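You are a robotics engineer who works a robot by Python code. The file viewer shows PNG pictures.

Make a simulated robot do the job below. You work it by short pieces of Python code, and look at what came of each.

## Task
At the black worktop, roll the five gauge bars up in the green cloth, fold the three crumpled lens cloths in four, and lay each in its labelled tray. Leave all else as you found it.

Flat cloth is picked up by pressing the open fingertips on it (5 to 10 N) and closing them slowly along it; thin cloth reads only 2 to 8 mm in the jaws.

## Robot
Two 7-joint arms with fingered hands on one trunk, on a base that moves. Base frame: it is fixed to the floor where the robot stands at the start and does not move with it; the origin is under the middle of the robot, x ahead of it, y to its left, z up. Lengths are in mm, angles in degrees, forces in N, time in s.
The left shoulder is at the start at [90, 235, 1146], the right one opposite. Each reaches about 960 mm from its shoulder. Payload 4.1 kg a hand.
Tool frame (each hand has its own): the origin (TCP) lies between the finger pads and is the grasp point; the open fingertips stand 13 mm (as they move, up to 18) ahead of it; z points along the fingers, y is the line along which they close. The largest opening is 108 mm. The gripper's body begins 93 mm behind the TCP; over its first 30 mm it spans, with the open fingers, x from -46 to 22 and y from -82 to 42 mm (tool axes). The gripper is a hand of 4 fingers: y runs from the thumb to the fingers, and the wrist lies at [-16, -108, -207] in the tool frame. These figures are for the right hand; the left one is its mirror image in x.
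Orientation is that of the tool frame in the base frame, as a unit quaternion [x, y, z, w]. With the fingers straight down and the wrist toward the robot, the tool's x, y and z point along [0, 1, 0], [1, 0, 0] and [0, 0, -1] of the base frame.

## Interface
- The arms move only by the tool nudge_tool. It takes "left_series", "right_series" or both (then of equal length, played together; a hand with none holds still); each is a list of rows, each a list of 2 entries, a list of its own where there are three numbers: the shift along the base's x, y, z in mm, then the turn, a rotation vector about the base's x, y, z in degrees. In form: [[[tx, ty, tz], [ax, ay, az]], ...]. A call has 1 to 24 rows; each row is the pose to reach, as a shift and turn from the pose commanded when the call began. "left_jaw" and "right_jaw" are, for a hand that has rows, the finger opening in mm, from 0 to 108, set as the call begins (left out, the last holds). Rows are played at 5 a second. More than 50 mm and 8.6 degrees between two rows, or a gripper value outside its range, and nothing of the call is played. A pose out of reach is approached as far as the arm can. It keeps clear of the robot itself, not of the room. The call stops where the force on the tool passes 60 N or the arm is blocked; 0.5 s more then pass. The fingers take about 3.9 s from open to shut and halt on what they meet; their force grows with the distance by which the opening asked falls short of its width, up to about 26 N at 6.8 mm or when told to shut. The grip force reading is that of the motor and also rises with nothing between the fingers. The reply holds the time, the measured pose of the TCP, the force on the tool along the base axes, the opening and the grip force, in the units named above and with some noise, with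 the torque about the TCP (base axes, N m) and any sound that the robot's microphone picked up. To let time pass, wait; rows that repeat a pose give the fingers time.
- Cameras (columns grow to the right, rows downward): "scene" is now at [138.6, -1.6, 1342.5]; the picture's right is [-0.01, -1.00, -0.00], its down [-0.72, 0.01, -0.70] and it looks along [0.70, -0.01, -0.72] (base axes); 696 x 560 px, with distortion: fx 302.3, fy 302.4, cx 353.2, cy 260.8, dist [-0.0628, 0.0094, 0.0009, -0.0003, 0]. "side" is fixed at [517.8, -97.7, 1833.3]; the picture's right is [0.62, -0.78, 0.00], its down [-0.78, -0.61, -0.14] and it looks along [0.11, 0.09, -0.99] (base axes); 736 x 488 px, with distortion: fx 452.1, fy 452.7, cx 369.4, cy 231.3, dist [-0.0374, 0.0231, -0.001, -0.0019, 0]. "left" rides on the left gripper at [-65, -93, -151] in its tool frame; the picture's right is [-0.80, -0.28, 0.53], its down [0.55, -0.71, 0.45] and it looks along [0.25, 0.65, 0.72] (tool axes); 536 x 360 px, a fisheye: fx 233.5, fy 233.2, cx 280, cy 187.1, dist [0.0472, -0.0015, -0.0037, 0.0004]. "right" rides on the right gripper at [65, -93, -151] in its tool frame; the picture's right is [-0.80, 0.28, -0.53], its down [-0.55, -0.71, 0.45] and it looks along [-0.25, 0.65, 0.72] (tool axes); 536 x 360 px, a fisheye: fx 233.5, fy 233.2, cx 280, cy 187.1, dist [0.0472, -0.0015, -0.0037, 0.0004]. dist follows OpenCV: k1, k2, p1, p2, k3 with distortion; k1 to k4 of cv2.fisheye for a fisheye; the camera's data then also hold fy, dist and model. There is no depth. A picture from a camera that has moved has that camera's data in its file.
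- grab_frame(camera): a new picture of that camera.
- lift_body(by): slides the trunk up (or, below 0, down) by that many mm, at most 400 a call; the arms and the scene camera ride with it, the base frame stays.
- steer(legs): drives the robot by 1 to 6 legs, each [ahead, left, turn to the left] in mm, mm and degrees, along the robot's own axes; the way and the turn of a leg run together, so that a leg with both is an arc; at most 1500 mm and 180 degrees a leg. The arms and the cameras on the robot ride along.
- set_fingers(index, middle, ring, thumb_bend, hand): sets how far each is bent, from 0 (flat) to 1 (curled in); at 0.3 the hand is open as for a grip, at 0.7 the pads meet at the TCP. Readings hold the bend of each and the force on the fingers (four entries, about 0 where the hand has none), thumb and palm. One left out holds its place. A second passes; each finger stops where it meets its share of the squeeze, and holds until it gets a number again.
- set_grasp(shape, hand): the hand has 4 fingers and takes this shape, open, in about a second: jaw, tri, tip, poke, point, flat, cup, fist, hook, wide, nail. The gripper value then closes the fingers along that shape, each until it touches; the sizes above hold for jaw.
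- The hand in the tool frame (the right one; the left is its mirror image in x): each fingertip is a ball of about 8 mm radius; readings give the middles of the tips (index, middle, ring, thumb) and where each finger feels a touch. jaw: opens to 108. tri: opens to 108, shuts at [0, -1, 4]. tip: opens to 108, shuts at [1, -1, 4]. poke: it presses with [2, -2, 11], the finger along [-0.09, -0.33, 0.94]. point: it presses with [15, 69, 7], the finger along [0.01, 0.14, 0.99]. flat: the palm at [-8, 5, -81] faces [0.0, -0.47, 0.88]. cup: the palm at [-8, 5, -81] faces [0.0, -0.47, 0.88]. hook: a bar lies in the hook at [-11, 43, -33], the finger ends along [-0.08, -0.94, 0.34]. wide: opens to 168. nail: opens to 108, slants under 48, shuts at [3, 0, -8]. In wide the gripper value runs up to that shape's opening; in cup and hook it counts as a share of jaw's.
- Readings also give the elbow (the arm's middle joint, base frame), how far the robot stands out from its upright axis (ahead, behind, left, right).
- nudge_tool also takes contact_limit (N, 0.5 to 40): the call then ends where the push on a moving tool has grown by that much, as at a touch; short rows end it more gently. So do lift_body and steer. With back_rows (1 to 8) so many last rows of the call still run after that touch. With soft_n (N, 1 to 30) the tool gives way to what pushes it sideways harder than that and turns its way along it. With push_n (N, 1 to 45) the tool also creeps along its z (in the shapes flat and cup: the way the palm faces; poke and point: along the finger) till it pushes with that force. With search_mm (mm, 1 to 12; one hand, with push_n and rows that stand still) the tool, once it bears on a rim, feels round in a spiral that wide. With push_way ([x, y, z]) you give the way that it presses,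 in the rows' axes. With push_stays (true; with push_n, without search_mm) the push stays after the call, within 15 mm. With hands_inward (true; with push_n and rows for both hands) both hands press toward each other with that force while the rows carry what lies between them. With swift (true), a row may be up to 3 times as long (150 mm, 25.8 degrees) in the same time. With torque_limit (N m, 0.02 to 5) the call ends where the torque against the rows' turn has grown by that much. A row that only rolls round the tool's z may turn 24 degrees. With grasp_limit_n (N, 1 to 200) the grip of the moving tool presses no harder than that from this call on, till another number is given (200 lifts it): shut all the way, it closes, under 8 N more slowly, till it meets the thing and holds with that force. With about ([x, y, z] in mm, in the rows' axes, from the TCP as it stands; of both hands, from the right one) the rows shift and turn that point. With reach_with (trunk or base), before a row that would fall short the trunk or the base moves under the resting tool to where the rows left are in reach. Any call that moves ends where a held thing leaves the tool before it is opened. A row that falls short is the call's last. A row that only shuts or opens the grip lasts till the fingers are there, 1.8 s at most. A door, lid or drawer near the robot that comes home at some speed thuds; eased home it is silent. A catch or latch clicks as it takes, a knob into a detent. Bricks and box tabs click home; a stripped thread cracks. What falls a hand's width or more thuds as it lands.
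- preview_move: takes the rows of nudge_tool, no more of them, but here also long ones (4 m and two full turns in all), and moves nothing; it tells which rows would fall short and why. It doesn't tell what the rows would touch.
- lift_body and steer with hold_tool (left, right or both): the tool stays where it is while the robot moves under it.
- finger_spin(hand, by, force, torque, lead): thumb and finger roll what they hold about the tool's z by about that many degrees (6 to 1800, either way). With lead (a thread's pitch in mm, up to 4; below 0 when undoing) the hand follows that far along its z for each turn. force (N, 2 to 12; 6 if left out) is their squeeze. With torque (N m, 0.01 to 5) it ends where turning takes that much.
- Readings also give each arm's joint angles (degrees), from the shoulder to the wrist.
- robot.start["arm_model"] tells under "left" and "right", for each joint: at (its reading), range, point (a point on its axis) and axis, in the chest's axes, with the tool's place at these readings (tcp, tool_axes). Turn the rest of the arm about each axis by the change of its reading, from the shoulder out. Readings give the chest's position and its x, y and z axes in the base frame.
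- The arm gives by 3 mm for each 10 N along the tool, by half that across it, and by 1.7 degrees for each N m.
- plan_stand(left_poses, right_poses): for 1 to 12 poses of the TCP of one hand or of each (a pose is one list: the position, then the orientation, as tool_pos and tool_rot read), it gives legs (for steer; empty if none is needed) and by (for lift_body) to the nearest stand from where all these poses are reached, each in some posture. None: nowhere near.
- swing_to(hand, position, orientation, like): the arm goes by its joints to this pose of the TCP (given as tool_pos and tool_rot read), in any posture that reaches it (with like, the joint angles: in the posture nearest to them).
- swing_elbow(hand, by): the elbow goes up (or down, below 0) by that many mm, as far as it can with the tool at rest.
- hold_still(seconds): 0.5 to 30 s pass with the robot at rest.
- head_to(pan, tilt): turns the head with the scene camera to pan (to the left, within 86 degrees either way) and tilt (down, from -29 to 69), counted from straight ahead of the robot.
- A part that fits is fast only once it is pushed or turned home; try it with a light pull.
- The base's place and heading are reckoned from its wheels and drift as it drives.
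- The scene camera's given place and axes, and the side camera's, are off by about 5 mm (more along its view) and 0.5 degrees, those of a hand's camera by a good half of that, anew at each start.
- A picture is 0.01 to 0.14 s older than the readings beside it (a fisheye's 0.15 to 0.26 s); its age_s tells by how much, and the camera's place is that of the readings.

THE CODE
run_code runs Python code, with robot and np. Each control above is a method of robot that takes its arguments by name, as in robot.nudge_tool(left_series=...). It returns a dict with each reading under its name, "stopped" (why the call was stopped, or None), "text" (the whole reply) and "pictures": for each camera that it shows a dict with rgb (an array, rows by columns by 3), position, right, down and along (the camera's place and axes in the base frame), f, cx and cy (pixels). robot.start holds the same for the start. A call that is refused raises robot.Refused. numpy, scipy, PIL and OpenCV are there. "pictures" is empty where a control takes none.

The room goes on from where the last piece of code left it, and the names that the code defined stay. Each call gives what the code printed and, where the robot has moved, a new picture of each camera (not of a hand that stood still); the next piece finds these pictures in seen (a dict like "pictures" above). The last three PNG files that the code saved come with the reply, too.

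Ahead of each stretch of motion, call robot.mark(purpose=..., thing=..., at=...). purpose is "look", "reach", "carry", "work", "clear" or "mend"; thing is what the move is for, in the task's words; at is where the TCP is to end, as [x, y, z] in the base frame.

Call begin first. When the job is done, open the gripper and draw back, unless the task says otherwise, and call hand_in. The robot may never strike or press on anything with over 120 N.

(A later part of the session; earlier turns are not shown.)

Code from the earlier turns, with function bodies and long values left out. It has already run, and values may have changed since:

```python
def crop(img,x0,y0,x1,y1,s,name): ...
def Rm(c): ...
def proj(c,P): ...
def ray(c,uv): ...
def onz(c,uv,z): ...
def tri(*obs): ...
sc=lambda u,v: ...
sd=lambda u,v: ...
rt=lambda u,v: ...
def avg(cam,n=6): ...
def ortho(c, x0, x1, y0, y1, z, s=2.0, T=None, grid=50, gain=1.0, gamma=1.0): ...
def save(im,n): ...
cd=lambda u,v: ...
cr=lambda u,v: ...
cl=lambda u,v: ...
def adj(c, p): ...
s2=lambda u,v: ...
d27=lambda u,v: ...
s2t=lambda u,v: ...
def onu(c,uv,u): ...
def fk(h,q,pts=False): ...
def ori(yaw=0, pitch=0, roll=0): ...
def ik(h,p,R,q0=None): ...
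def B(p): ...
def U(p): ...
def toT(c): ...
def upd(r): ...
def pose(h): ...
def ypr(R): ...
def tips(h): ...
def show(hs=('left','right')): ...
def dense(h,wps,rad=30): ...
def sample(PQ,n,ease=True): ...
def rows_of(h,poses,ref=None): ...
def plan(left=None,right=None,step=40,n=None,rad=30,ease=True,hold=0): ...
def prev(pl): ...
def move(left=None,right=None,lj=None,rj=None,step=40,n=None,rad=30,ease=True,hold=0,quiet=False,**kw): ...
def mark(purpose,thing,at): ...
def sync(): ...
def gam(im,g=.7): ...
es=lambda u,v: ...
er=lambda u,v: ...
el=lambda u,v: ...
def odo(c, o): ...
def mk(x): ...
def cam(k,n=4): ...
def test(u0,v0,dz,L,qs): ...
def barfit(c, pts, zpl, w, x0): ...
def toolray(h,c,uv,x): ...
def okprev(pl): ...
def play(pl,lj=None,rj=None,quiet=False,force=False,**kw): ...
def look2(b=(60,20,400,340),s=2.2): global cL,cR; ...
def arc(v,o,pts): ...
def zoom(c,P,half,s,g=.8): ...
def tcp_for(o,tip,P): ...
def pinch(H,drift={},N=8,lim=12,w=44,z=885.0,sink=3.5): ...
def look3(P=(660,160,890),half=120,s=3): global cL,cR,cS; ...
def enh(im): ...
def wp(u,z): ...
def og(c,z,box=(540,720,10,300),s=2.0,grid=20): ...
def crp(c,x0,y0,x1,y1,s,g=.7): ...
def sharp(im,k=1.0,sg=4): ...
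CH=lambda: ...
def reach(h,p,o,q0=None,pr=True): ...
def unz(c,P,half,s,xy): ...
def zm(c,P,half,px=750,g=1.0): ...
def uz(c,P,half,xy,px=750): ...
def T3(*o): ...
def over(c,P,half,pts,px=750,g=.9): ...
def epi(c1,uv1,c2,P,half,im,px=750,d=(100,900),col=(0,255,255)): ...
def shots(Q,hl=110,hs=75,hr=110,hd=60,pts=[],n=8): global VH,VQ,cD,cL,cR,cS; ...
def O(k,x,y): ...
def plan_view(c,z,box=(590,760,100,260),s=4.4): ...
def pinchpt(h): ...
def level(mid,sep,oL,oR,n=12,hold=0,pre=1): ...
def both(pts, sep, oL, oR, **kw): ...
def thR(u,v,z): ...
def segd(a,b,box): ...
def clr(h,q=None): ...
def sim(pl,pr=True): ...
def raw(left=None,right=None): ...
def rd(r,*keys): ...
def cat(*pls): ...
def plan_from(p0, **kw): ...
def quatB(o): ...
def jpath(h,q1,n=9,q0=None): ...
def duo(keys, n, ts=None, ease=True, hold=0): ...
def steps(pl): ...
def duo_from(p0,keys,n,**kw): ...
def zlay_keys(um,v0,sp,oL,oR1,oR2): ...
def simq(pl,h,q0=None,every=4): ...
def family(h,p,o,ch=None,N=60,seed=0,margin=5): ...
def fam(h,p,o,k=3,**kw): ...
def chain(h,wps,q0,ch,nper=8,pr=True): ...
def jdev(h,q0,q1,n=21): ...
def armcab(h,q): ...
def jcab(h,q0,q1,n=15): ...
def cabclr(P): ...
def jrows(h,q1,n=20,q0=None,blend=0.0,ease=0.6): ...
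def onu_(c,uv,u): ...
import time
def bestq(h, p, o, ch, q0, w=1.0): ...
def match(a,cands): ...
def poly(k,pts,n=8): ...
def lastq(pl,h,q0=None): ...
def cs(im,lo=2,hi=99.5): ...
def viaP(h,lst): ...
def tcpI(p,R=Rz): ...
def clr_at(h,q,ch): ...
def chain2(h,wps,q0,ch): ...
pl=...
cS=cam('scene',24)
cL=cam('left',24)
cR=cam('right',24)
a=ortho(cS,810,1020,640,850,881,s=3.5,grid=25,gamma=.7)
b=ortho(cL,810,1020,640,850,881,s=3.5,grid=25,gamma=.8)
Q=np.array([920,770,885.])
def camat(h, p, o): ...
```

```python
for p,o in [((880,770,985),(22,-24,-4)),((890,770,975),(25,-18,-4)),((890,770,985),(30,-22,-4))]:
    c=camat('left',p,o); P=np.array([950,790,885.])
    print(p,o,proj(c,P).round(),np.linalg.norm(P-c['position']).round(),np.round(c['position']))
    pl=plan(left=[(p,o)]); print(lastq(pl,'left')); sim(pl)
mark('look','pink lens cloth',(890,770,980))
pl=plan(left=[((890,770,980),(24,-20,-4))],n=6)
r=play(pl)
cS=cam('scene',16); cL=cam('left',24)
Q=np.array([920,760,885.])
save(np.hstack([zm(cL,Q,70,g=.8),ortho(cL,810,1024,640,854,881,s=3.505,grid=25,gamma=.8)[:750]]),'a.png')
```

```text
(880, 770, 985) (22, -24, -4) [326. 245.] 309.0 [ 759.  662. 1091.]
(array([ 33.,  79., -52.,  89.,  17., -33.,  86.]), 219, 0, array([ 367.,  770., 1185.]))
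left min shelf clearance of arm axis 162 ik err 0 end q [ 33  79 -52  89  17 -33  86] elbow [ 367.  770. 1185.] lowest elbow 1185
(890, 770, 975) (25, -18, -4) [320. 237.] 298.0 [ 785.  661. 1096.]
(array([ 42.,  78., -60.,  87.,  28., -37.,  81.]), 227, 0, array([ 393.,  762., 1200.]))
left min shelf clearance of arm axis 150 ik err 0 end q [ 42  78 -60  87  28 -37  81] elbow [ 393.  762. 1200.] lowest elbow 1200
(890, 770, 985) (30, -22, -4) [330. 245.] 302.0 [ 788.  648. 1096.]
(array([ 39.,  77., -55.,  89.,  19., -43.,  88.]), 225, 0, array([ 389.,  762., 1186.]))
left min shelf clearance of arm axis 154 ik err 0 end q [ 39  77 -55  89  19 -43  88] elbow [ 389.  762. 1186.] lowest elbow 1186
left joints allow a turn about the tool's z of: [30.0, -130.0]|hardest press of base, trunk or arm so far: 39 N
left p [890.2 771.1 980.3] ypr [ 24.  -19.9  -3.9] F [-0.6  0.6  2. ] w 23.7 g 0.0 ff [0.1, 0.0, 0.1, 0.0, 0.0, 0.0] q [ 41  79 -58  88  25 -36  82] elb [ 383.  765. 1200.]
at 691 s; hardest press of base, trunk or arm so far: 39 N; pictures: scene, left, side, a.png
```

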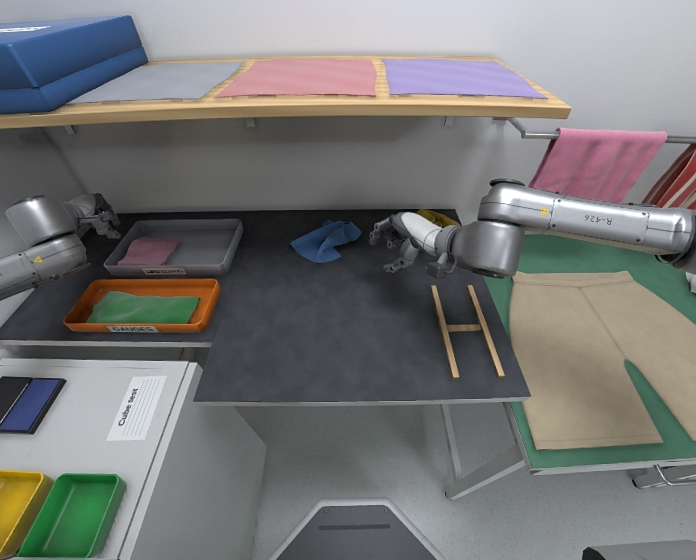

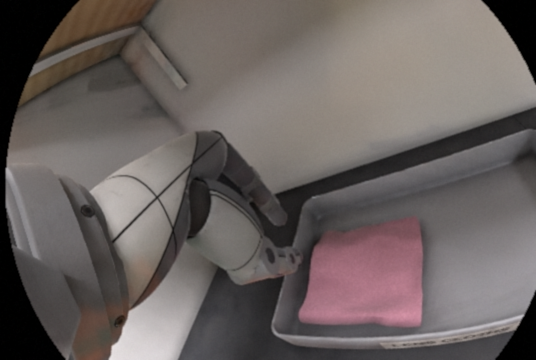

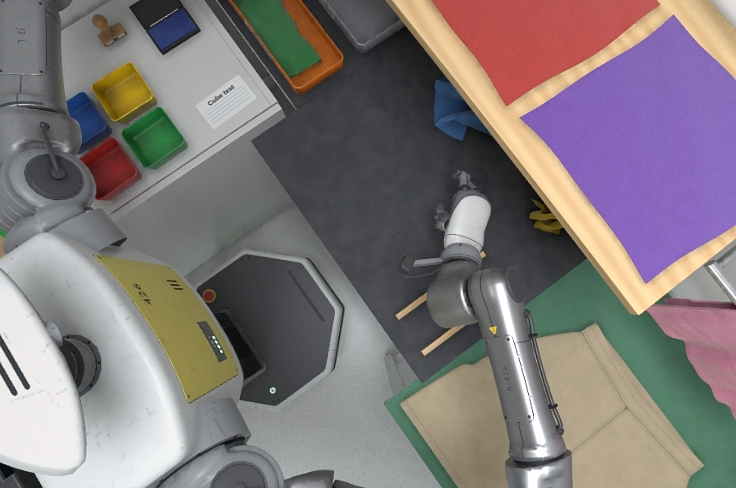

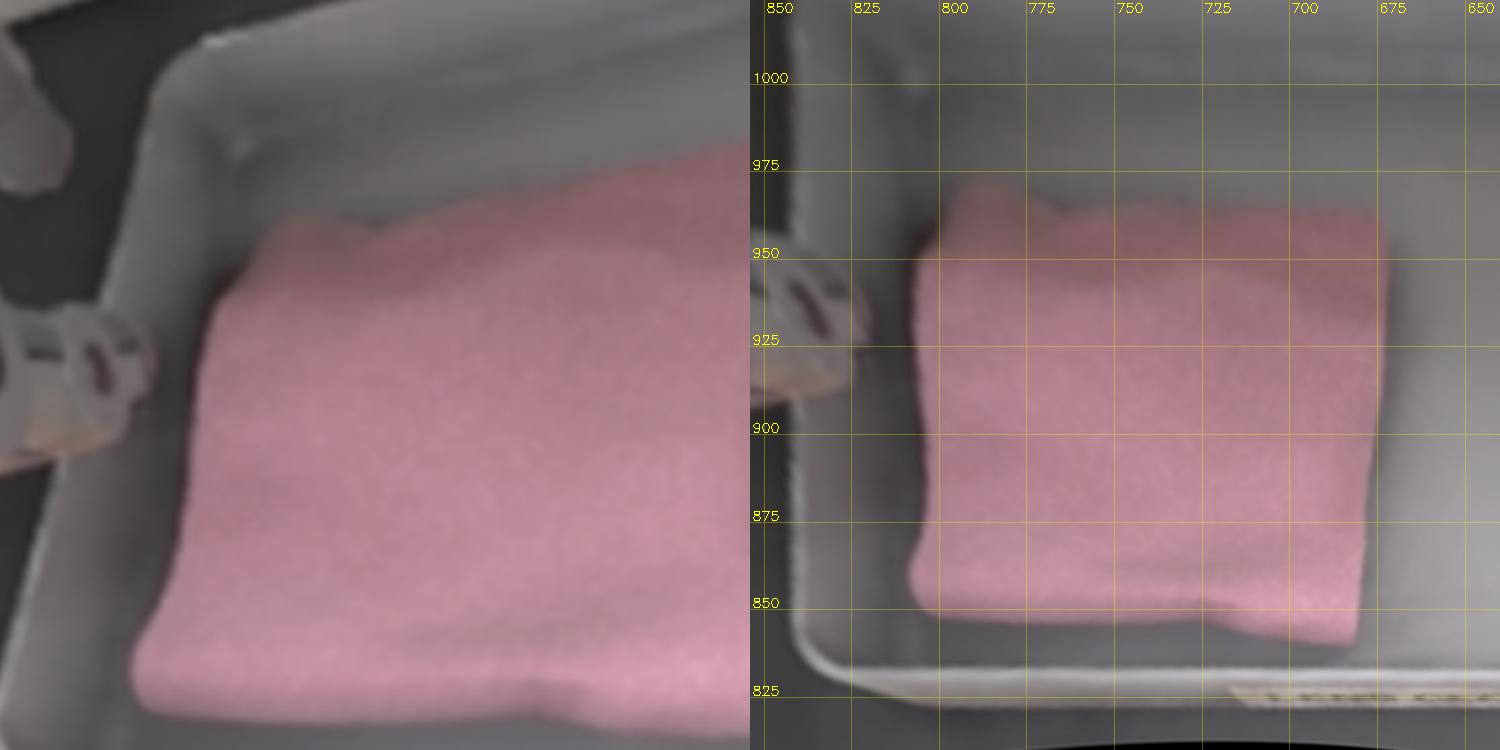

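```python
mark('work','pink lens cloth',(934,780,891))
o=(12,-5,-4)
pl=plan(left=[((928,778,935),(14,-8,-4)),((933,780,908),o)],n=7)
print(lastq(pl,'left')); sim(pl)
pl=cat(pl,raw(left=[((933,780,902),o),((933,780,897),o),((933,780,893),o),((933,780,891),o),((933,780,890),o),((933,780,890),o)]))
r=play(pl,lj=0)
print(tips('left'))
shots(np.array([920,760,885.]),hl=80,hs=45,hr=35,hd=60)
```

```text
(array([ 56.,  66., -71.,  60.,  78., -31.,  27.]), 193, 0, array([ 479.,  710., 1190.]))
left min shelf clearance of arm axis 151 ik err 0 end q [ 56  66 -71  60  78 -31  27] elbow [ 479.  710. 1190.] lowest elbow 1190
left joints allow a turn about the tool's z of: [0.0, 0.0]|hardest press of base, trunk or arm so far: 39 N
left p [933.  780.9 890.4] ypr [11.9 -4.8 -4. ] F [-0.7  0.5  3. ] w 0.0 g 11.9 ff [0.1, 0.1, 0.0, 0.1, 0.0, 0.0] q [ 57  65 -74  59  80 -28  26] elb [ 480.  706. 1189.]
[[938.1 777.7 885.9]
 [922.  792.1 952.4]
 [917.3 809.8 958.8]
 [927.4 778.2 885.2]]
at 694 s; hardest press of base, trunk or arm so far: 39 N; pictures: scene, left, side, a.png, b.png
```

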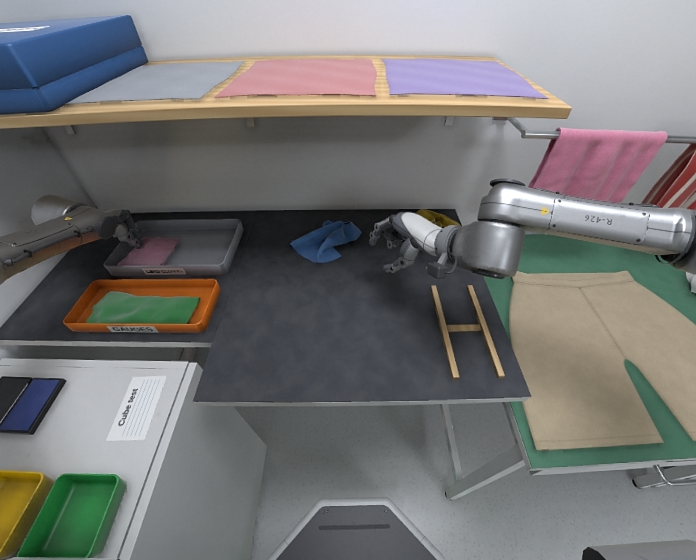

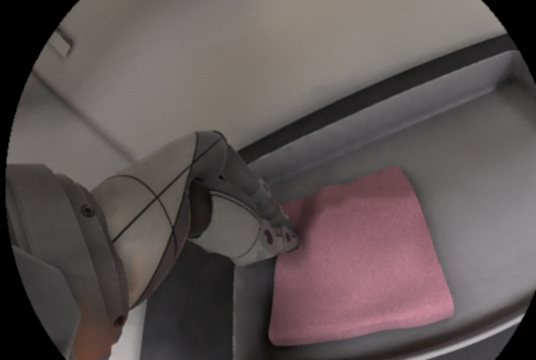

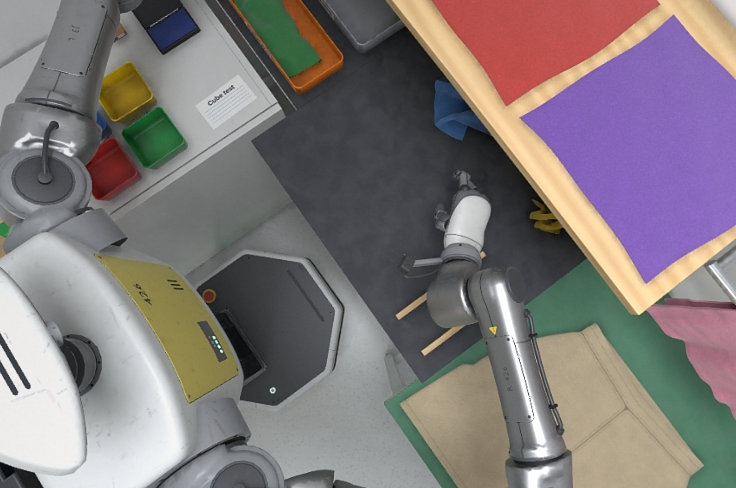

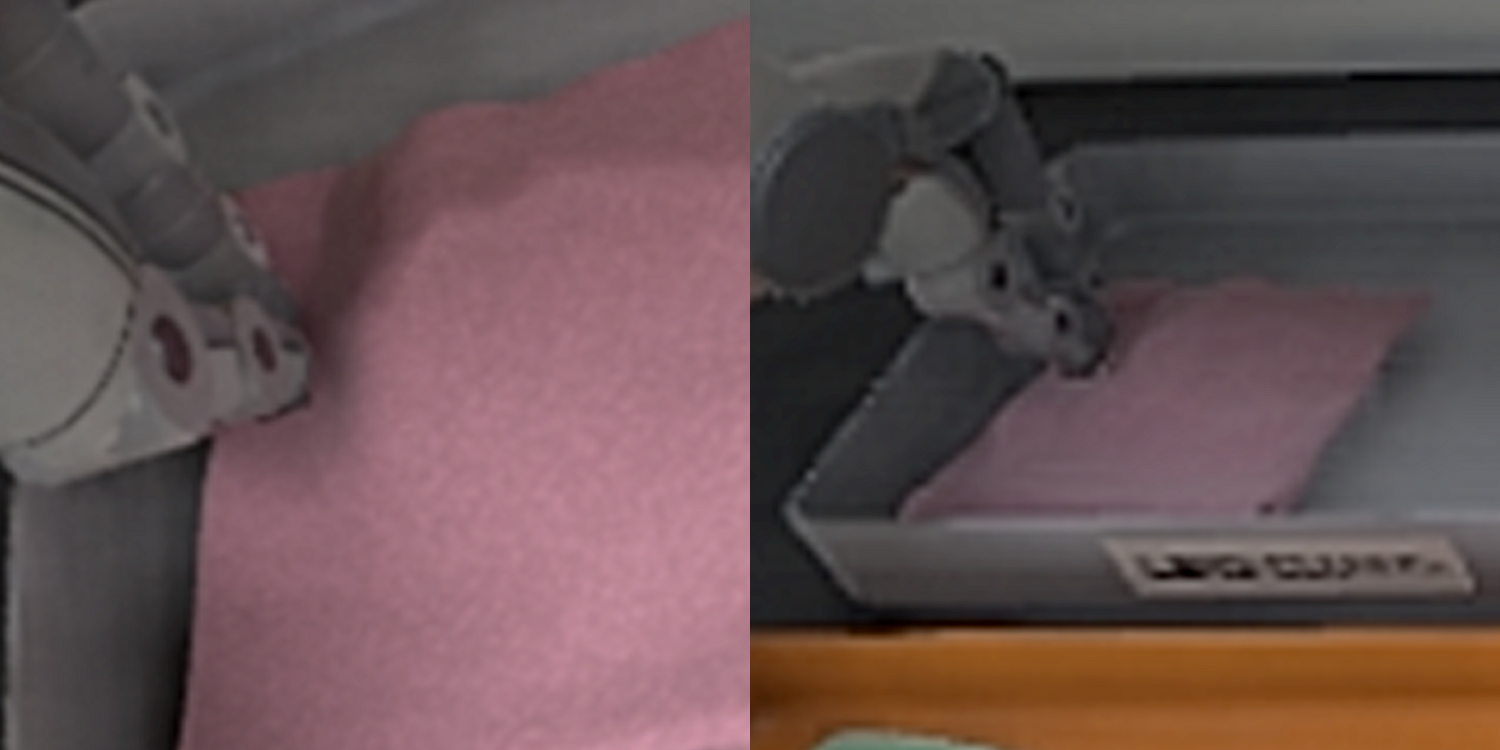

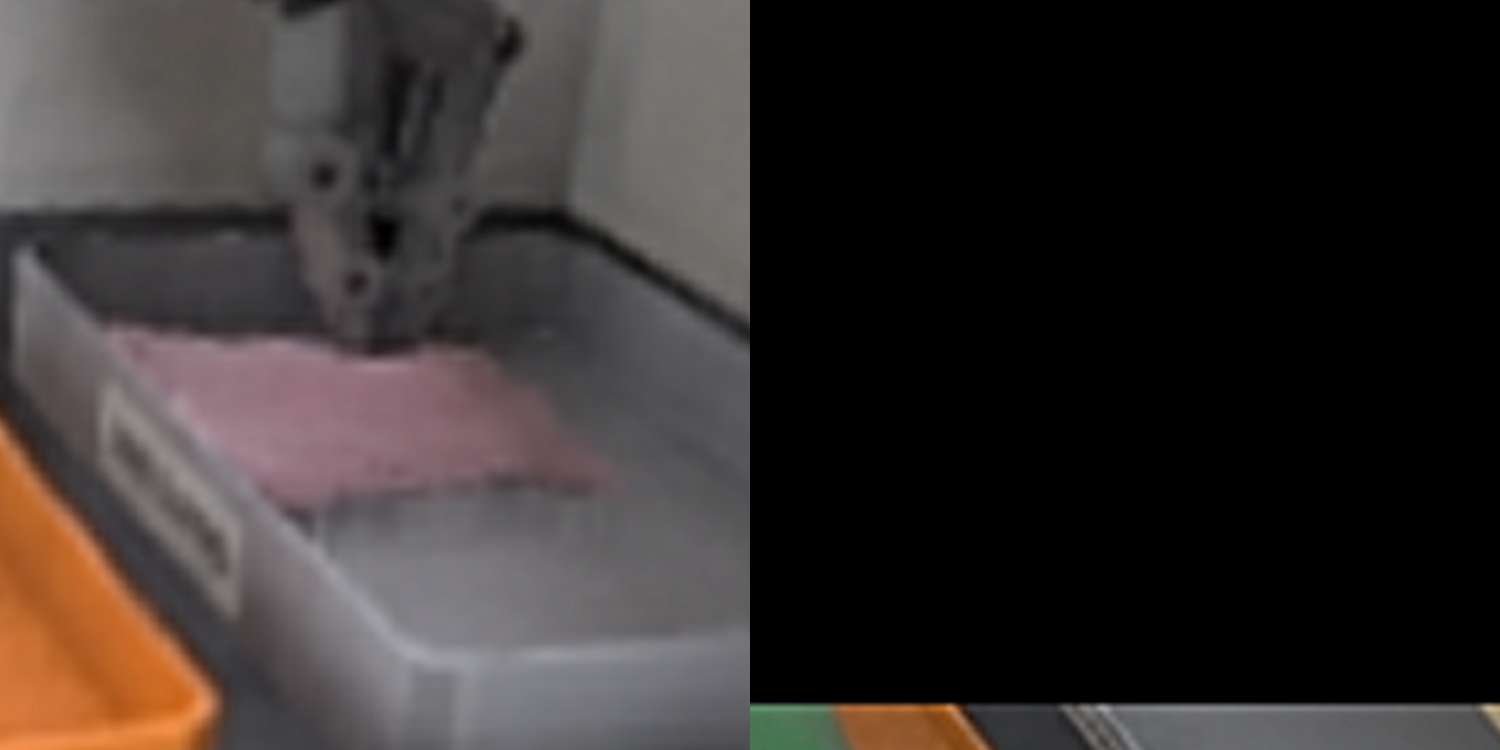

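```python
mark('clear','pink lens cloth',(850,740,1010))
pl=cat(raw(left=[((933,780,894),(12,-5,-4)),((932,780,904),(12,-6,-4))]),)
pl=cat(pl,plan_from(pl,left=[((915,775,950),(18,-15,-4)),((860,745,1010),(20,-32,-4))],n=6))
print(lastq(pl,'left')); sim(pl)
r=play(pl,lj=26)
time.sleep(2)
cS=cam('scene',16); cL=cam('left',16); cR=cam('right',16); cD=cam('side',16)
Q=np.array([920,760,885.])
save(np.hstack([zm(cL,Q,70,g=.8),zm(cR,Q,28,g=.8)]),'c.png')
shots(np.array([940,250,885.]),hl=50,hs=48,hr=70,hd=50,n=16)
```

```text
(array([ 20.,  77., -36.,  97.,   3., -36.,  89.]), 179, 0, array([ 331.,  775., 1154.]))
left min shelf clearance of arm axis 162 ik err 0 end q [ 20  77 -36  97   3 -36  89] elbow [ 331.  775. 1154.] lowest elbow 1154
left joints allow a turn about the tool's z of: [340.0, -140.0]|hardest press of base, trunk or arm so far: 39 N
left p [ 860.   745.6 1010. ] ypr [ 20.1 -32.   -4.1] F [1.1 0.  3. ] w 24.8 g 0.1 ff [0.1, 0.0, 0.0, 0.0, 0.0, 0.0] q [ 25  81 -44  97  -1 -34  98] elb [ 332.  779. 1182.]
at 696 s; hardest press of base, trunk or arm so far: 39 N; pictures: scene, left, side, c.png, a.png, b.png
```

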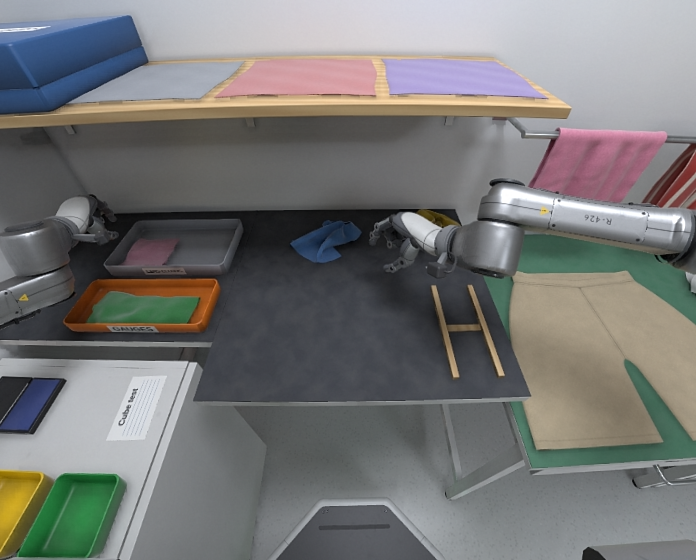

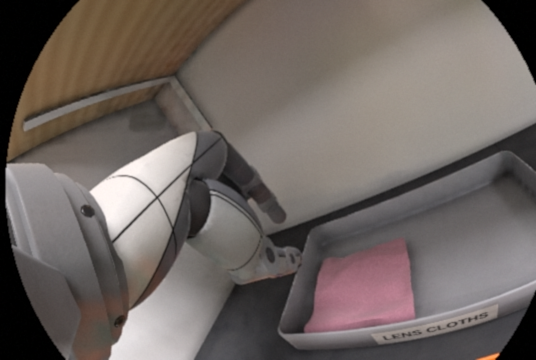

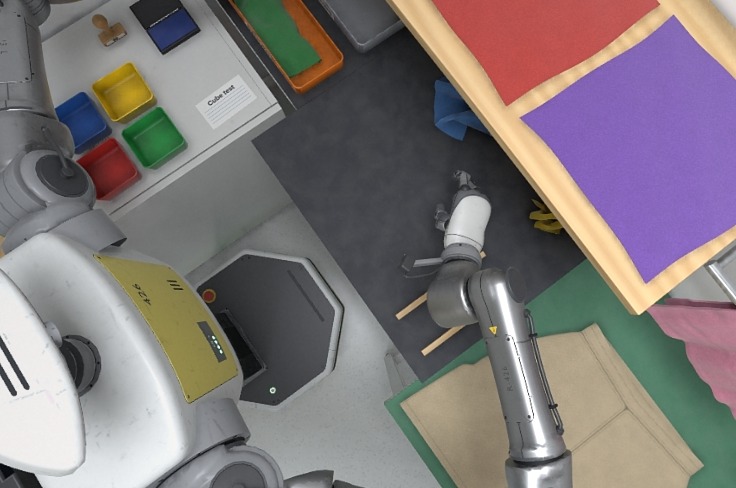

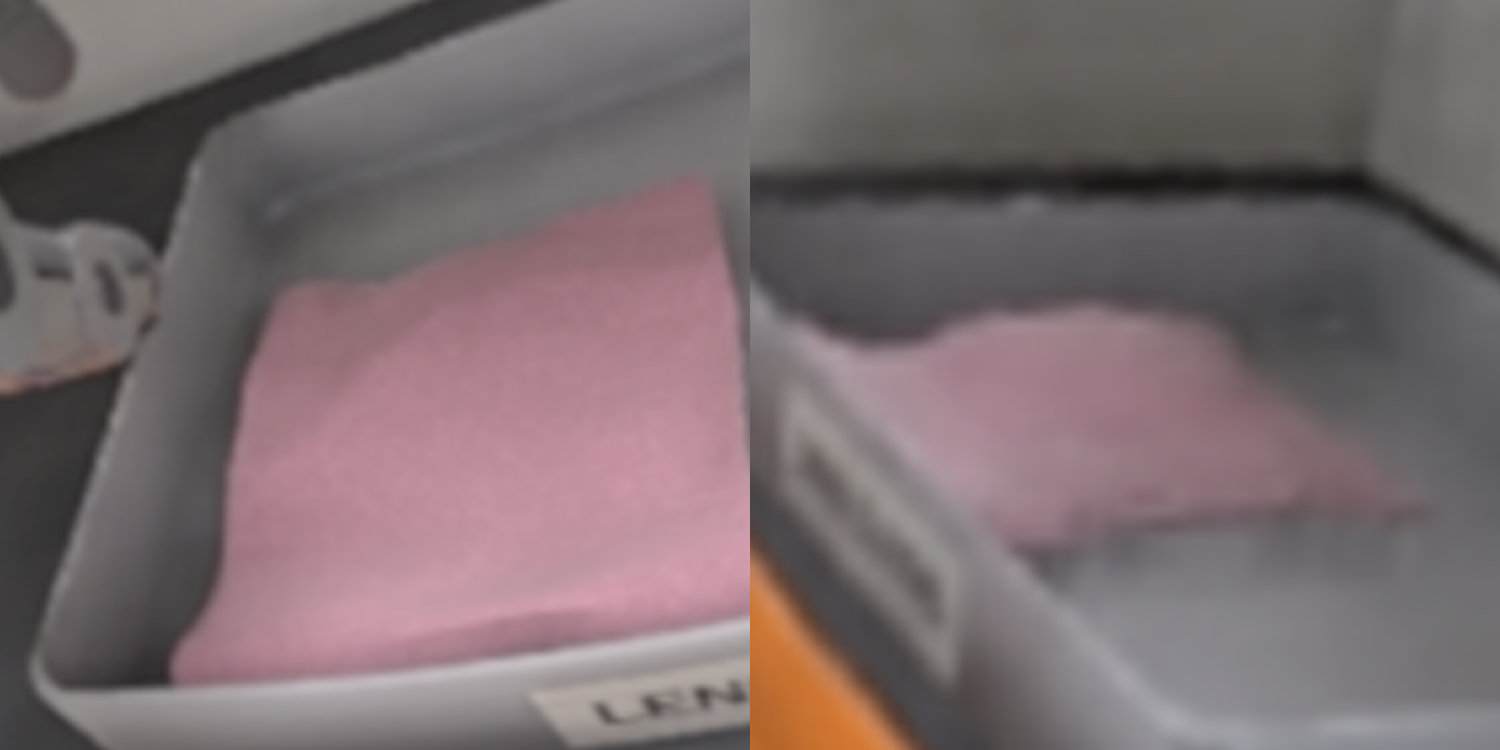

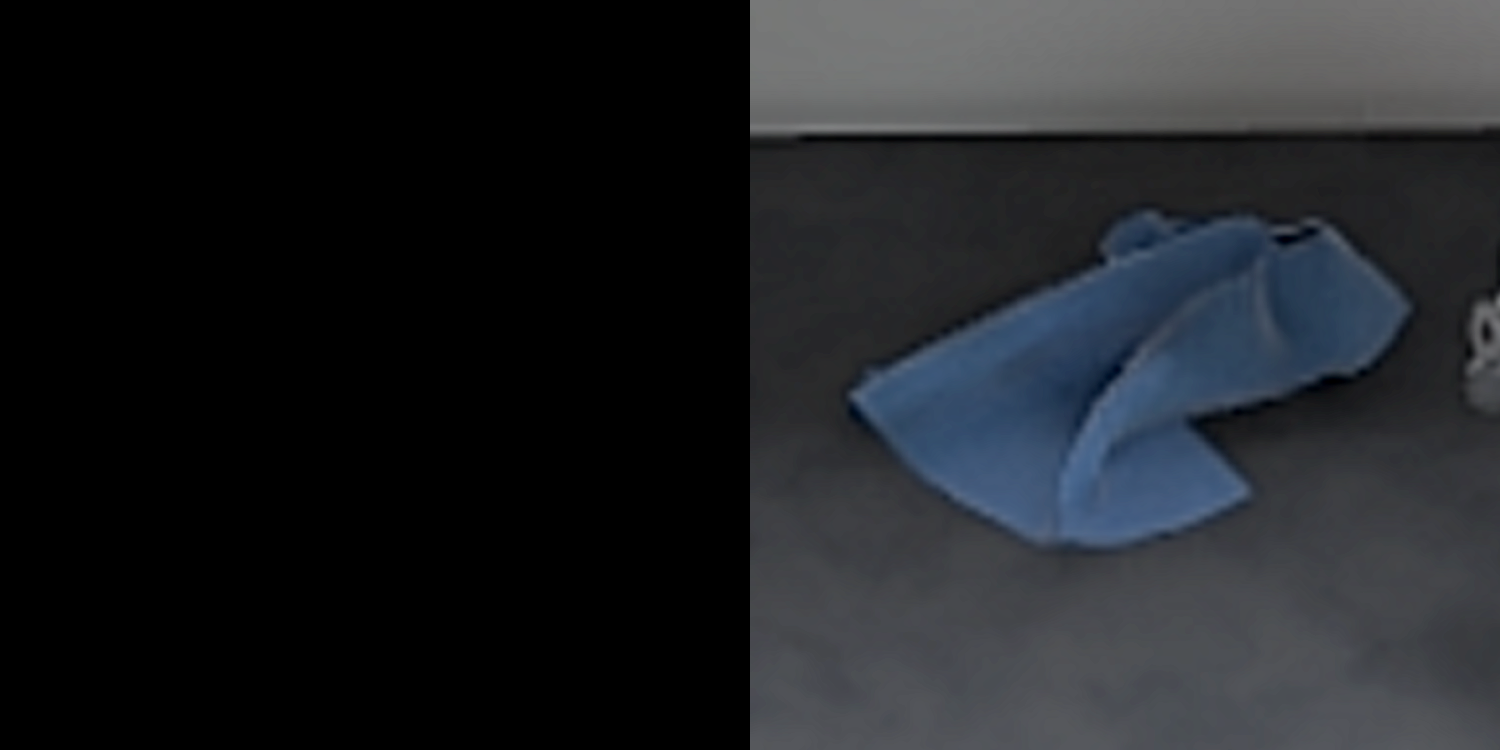

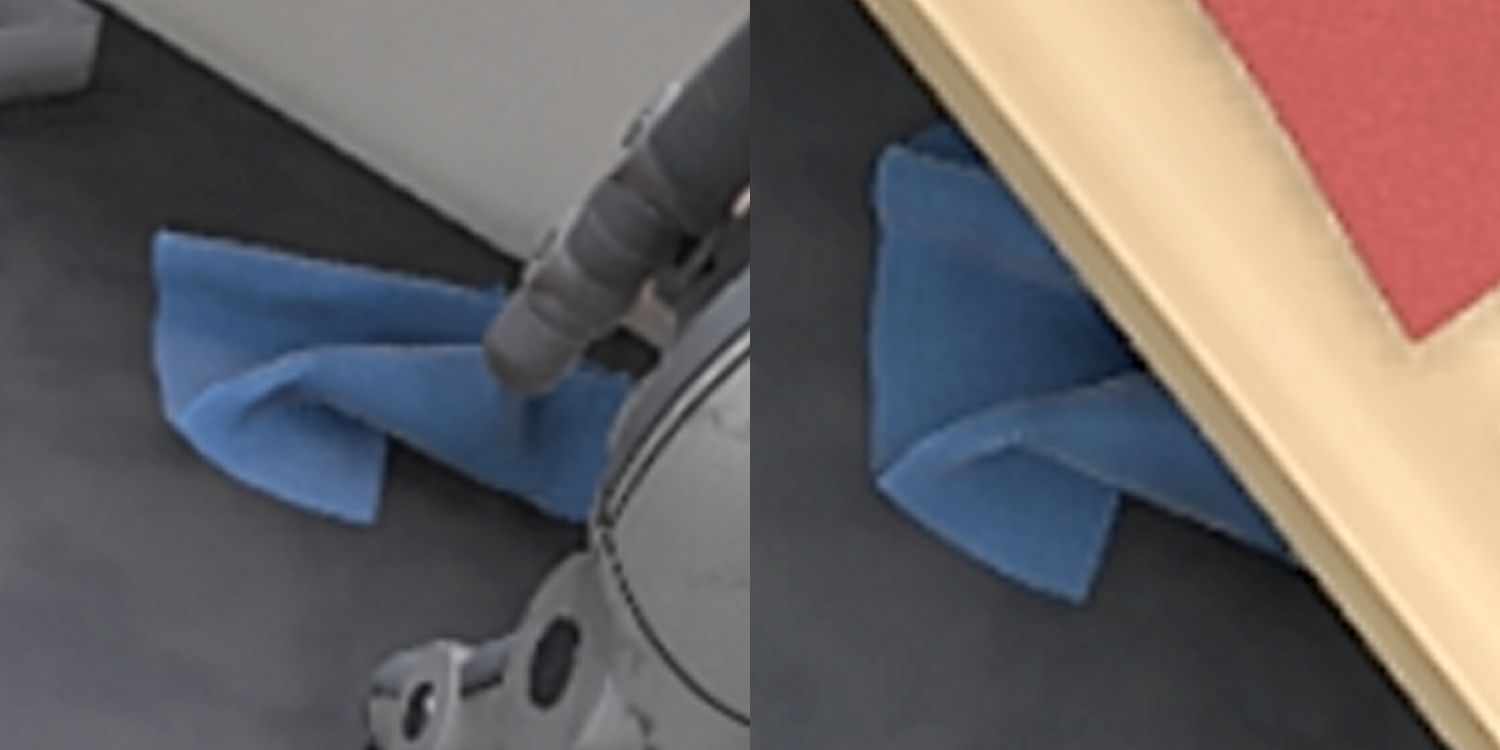

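```python
T3(O('R',175,420),O('D',880,482),O('S',1055,540))
T3(O('R',373,522),O('D',1083,600),O('S',1250,492))
T3(O('R',160,233),O('D',890,150),O('S',852,397))
T3(O('R',305,385),O('D',1020,443),O('S',1108,450))
PS=poly('S',[(1058,530),(1065,470),(1100,397),(1160,332),(1250,265)])
PD=poly('D',[(882,478),(930,432),(1020,402),(1130,378)])
for p in [(200,397),(230,380),(265,365),(300,354),(350,347),(400,345),(480,345)]:
    print(p,match(O('R',*p),PS),match(O('R',*p),PD))
save(np.hstack([ortho(cD,830,1040,130,370,878,s=3,grid=25,gamma=.7),ortho(cS,830,1040,130,370,878,s=3,grid=25,gamma=.7)]),'a.png')
```

```text
[862.3 268.5 880.2] [0.8 1.8 1.1]
[892.3 205.  872.2] [0.7 0.6 0.2]
[919.9 344.3 894.7] [2.1 1.9 0.8]
[899.4 251.7 890.5] [2.9 1.6 3.3]
(200, 397) (array([869.6, 267.6, 888.1]), np.float64(0.2), 3) (array([868.2, 266.5, 889.1]), np.float64(0.1), 3)
(230, 380) (array([881.5, 267. , 891. ]), np.float64(0.1), 7) (array([883.4, 267.6, 889.9]), np.float64(0.6), 9)
(265, 365) (array([891.9, 262.5, 896.9]), np.float64(0.2), 11) (array([891.3, 262.4, 897. ]), np.float64(0.2), 12)
(300, 354) (array([903. , 258.4, 900.1]), np.float64(0.4), 14) (array([903.1, 258. , 900.5]), np.float64(0.2), 16)
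(350, 347) (array([916.2, 248.3, 906.1]), np.float64(0.7), 19) (array([917.3, 250.2, 904.2]), np.float64(0.6), 20)
(400, 345) (array([930.2, 238.4, 908.8]), np.float64(0.6), 23) (array([928.7, 242.1, 907.7]), np.float64(3.6), 23)
(480, 345) (array([948.2, 220.1, 914. ]), np.float64(0.7), 28) (array([926.7, 227.2, 923.8]), np.float64(16.1), 23)
at 696 s; hardest press of base, trunk or arm so far: 39 N; pictures: a.png
```

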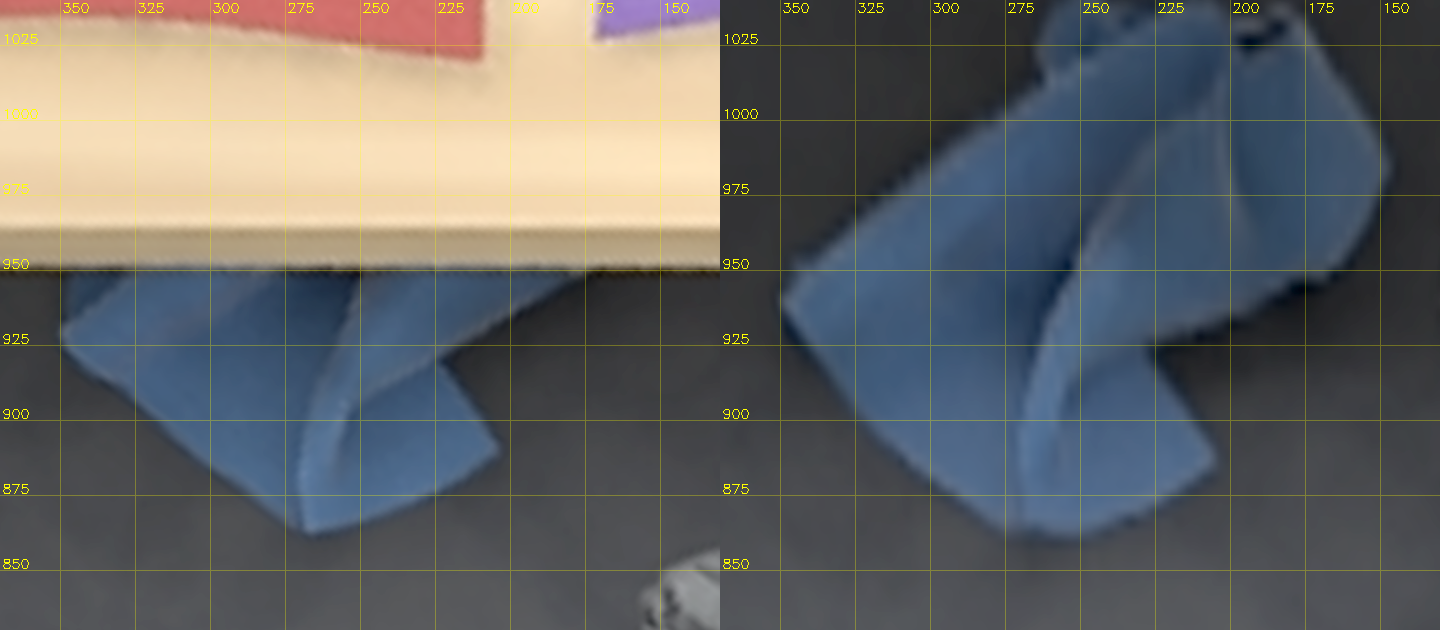

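```python
for o in [(62,-6,5),(62,-8,15),(50,-6,10),(70,-8,15)]:
    pl=plan(right=[((850,225,965),(o[0]-8,-14,o[2]+3)),((888,260,915),o)],left=[((800,640,1040),(8,-28,-10)),((740,500,1060),(-10,-25,-25))],n=10)
    print(o); sim(pl); print(lastq(pl,'left'),okprev(pl))
```

```text
(62, -6, 5)
left min shelf clearance of arm axis 178 ik err 0 end q [ 21  93 -44 122   6  -6 101] elbow [ 297.  792. 1250.] lowest elbow 1185
right min shelf clearance of arm axis 39 ik err 0 end q [ 107    8 -144   51 -142  -31  -76] elbow [ 614.   46. 1320.] lowest elbow 1221
(array([ 21.,  93., -44., 122.,   6.,  -6., 101.]), 220, 0, array([ 297.,  792., 1250.])) True
(62, -8, 15)
left min shelf clearance of arm axis 178 ik err 0 end q [ 21  93 -44 122   6  -6 101] elbow [ 297.  792. 1250.] lowest elbow 1185
right min shelf clearance of arm axis 35 ik err 0 end q [ 100   10 -137   42 -150  -41  -69] elbow [ 623.   23. 1283.] lowest elbow 1222
(array([ 21.,  93., -44., 122.,   6.,  -6., 101.]), 220, 0, array([ 297.,  792., 1250.])) True
(50, -6, 10)
left min shelf clearance of arm axis 178 ik err 0 end q [ 21  93 -44 122   6  -6 101] elbow [ 297.  792. 1250.] lowest elbow 1185
right min shelf clearance of arm axis 102 ik err 35 end q [  80   28  -89   63  -90   27 -169] elbow [ 625. -119. 1207.] lowest elbow 1205
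(array([ 21.,  93., -44., 122.,   6.,  -6., 101.]), 220, 0, array([ 297.,  792., 1250.])) True
(70, -8, 15)
left min shelf clearance of arm axis 178 ik err 0 end q [ 21  93 -44 122   6  -6 101] elbow [ 297.  792. 1250.] lowest elbow 1185
right min shelf clearance of arm axis 31 ik err 0 end q [  96    8 -133   32 -159  -52  -69] elbow [ 623.   28. 1253.] lowest elbow 1223
(array([ 21.,  93., -44., 122.,   6.,  -6., 101.]), 220, 0, array([ 297.,  792., 1250.])) True
at 696 s; hardest press of base, trunk or arm so far: 39 N; pictures: scene, side
```

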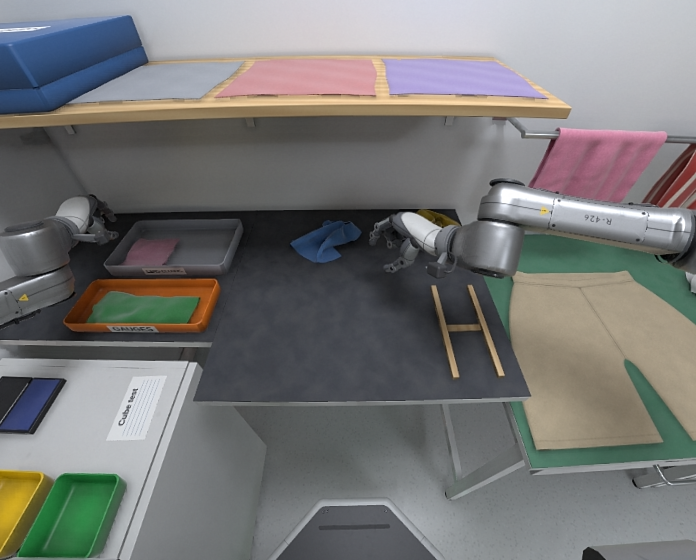

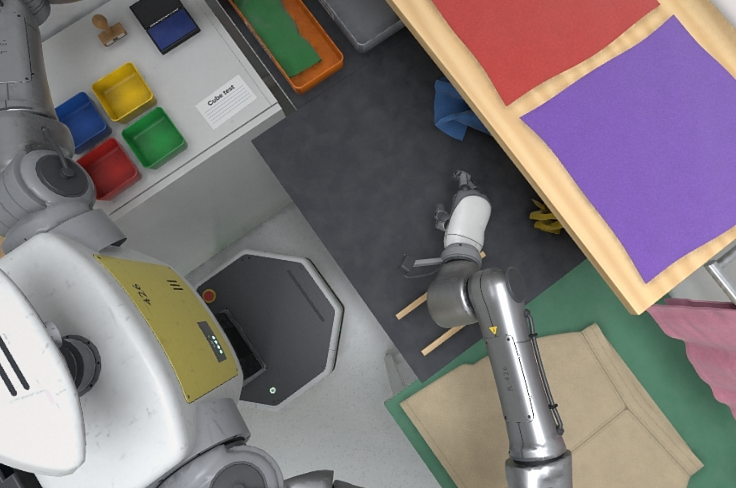

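```python
for o in [(35,-6,10),(35,-8,20),(42,-6,10),(42,-10,20),(45,-12,28),(50,-15,25),(30,-6,10)]:
    pl=plan(right=[((860,225,965),(o[0]-3,-16,o[2]+3)),((900,256,915),o),((901,257,888),o)],n=14)
    print(o); sim(pl); print('   ',lastq(pl,'right'),okprev(pl))
print(robot.start['arm_model']['right'].keys() if hasattr(robot.start['arm_model']['right'],'keys') else '')
print([j['range'] for j in robot.start['arm_model']['right']['joints']] if 'joints' in robot.start['arm_model']['right'] else robot.start['arm_model']['right'])
```

```text
(35, -6, 10)
right min shelf clearance of arm axis 99 ik err 2 end q [  75   24  -83   54  -90   29 -169] elbow [ 621. -104. 1170.] lowest elbow 1170
    (array([  75.,   24.,  -83.,   54.,  -90.,   29., -169.]), 1000000000, 2, array([ 621., -104., 1170.])) True
(35, -8, 20)
right min shelf clearance of arm axis 109 ik err 19 end q [  70   26  -76   57  -90   28 -169] elbow [ 610. -125. 1141.] lowest elbow 1141
    (array([  70.,   26.,  -76.,   57.,  -90.,   28., -169.]), 1000000000, 19, array([ 610., -125., 1141.])) True
(42, -6, 10)
right min shelf clearance of arm axis 45 ik err 0 end q [ 105    7 -144   53 -139  -18  -62] elbow [ 615.   46. 1308.] lowest elbow 1218
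    (array([ 105.,    7., -144.,   53., -139.,  -18.,  -62.]), 1000000000, 0, array([ 615.,   46., 1308.])) True
(42, -10, 20)
right min shelf clearance of arm axis 44 ik err 0 end q [  99   11 -139   48 -134  -26  -69] elbow [ 626.   10. 1281.] lowest elbow 1219
    (array([  99.,   11., -139.,   48., -134.,  -26.,  -69.]), 1000000000, 0, array([ 626.,   10., 1281.])) True
(45, -12, 28)
right min shelf clearance of arm axis 46 ik err 0 end q [  93   13 -131   39 -144  -37  -64] elbow [ 629.  -10. 1241.] lowest elbow 1219
    (array([  93.,   13., -131.,   39., -144.,  -37.,  -64.]), 1000000000, 0, array([ 629.,  -10., 1241.])) True
(50, -15, 25)
right min shelf clearance of arm axis 43 ik err 0 end q [  92   13 -129   38 -146  -39  -70] elbow [ 629.  -14. 1235.] lowest elbow 1220
    (array([  92.,   13., -129.,   38., -146.,  -39.,  -70.]), 1000000000, 0, array([ 629.,  -14., 1235.])) True
(30, -6, 10)
right min shelf clearance of arm axis 110 ik err 0 end q [  76   24  -83   56  -99   31 -156] elbow [ 622. -103. 1174.] lowest elbow 1174
    (array([  76.,   24.,  -83.,   56.,  -99.,   31., -156.]), 1000000000, 0, array([ 622., -103., 1174.])) True
dict_keys(['at', 'range', 'point', 'axis', 'slides', 'tcp', 'tool_axes'])
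{'at': [54.09, 74.2, -20.77, 120.32, -108.06, 95.05, -130.28], 'range': [[-66.0, 170.0], [-23.0, 147.0], [-147.0, 147.0], [2.0, 144.0], [-164.0, 164.0], [-115.0, 115.0], [-172.0, 172.0]], 'point': [[65.6, -165.3, 0.6], [83.2, -236.2, 9.3], [133.8, -339.1, 3.0], [276.9, -567.9, 4.0], [349.7, -506.3, 59.3], [412.8, -293.5, 132.8], [446.2, -293.5, 89.1]], 'axis': [[-0.0012, -0.9552, 0.2959], [-0.5835, -0.2396, -0.7759], [0.4411, -0.8957, -0.0552], [-0.4306, -0.2652, 0.8627], [0.457, 0.7603, 0.4617], [-0.6065, 0.646, -0.4635], [0.6079, 0.001, -0.794]], 'slides': [False, False, False, False, False, False, False], 'tcp': [522.6, -277.1, -73.4], 'tool_axes': [[-0.0011, 1.0, 0.0005], [1.0, 0.0011, 0.0077], [0.0077, 0.0005, -1.0]]}
at 696 s; hardest press of base, trunk or arm so far: 39 N; pictures: scene, side
```

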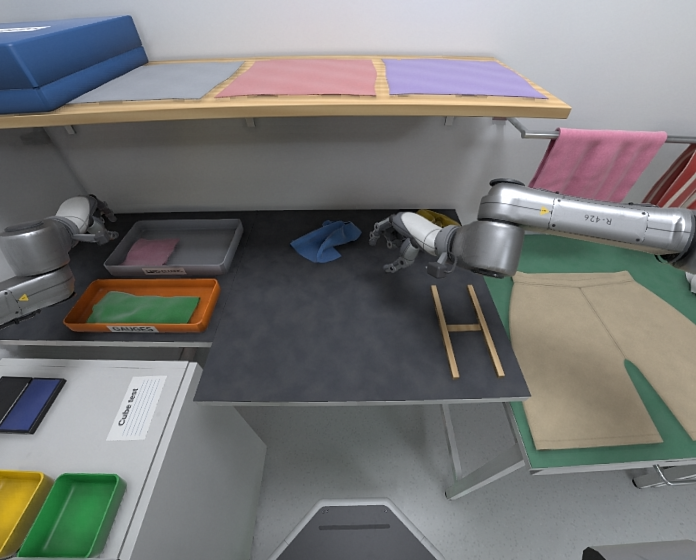

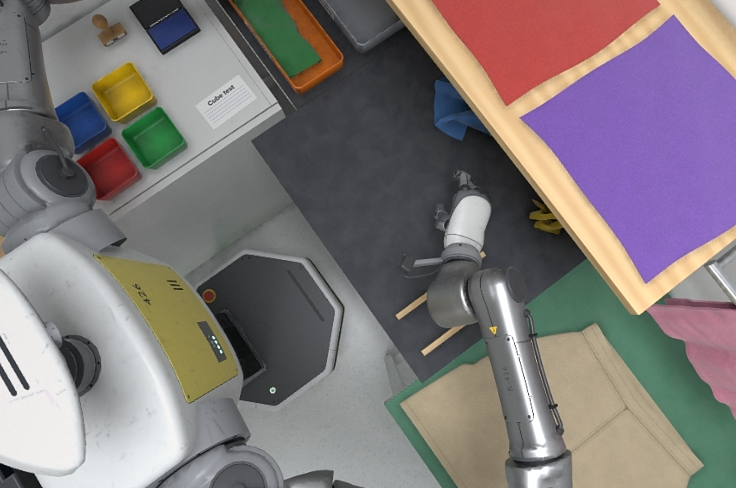

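```python
oG=(24,-6,10)
pl=plan(right=[((860,222,968),(24,-15,13)),((903,251,930),oG)],left=[((800,640,1045),(8,-28,-10)),((740,500,1060),(-10,-25,-25))],n=10)
sim(pl); print(lastq(pl,'left'))
mark('reach','blue lens cloth',(906,252,888))
r=play(pl,rj=46)
print(tips('right'))
shots(np.array([915,250,890.]),hl=50,hs=45,hr=75,hd=45,n=8)
```

```text
left min shelf clearance of arm axis 175 ik err 0 end q [ 21  93 -44 122   7  -6 101] elbow [ 297.  792. 1250.] lowest elbow 1185
right min shelf clearance of arm axis 110 ik err 0 end q [  79   27  -80   62 -109   37 -141] elbow [ 625. -114. 1202.] lowest elbow 1202
(array([ 21.,  93., -44., 122.,   7.,  -6., 101.]), 220, 0, array([ 297.,  792., 1250.]))
left joints allow a turn about the tool's z of: [340.0, -130.0]|right joints allow a turn about the tool's z of: [100.0, -10.0]|hardest press of base, trunk or arm so far: 39 N
left p [ 740.3  500.3 1059.8] ypr [ -9.9 -25.  -25. ] F [-0.5 -0.2  1. ] w 24.8 g 0.0 ff [0.1, 0.0, 0.0, 0.0, 0.0, 0.0] q [ 21  93 -43 123  10  -7  98] elb [ 292.  792. 1249.]
right p [903.5 250.1 930.2] ypr [24.1 -5.9 10. ] F [-0.2  2.2 -0.9] w 45.6 g 0.0 ff [0.1, 0.1, 0.0, 0.0, 0.1, 0.0] q [  81   29  -82   64 -108   36 -139] elb [ 627. -119. 1212.]
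[[932.1 263.1 928. ]
 [902.4 229.5 978.1]
 [907.  211.1 982.6]
 [875.5 234.7 923.9]]
at 699 s; hardest press of base, trunk or arm so far: 39 N; pictures: scene, right, left, side, a.png, b.png
```

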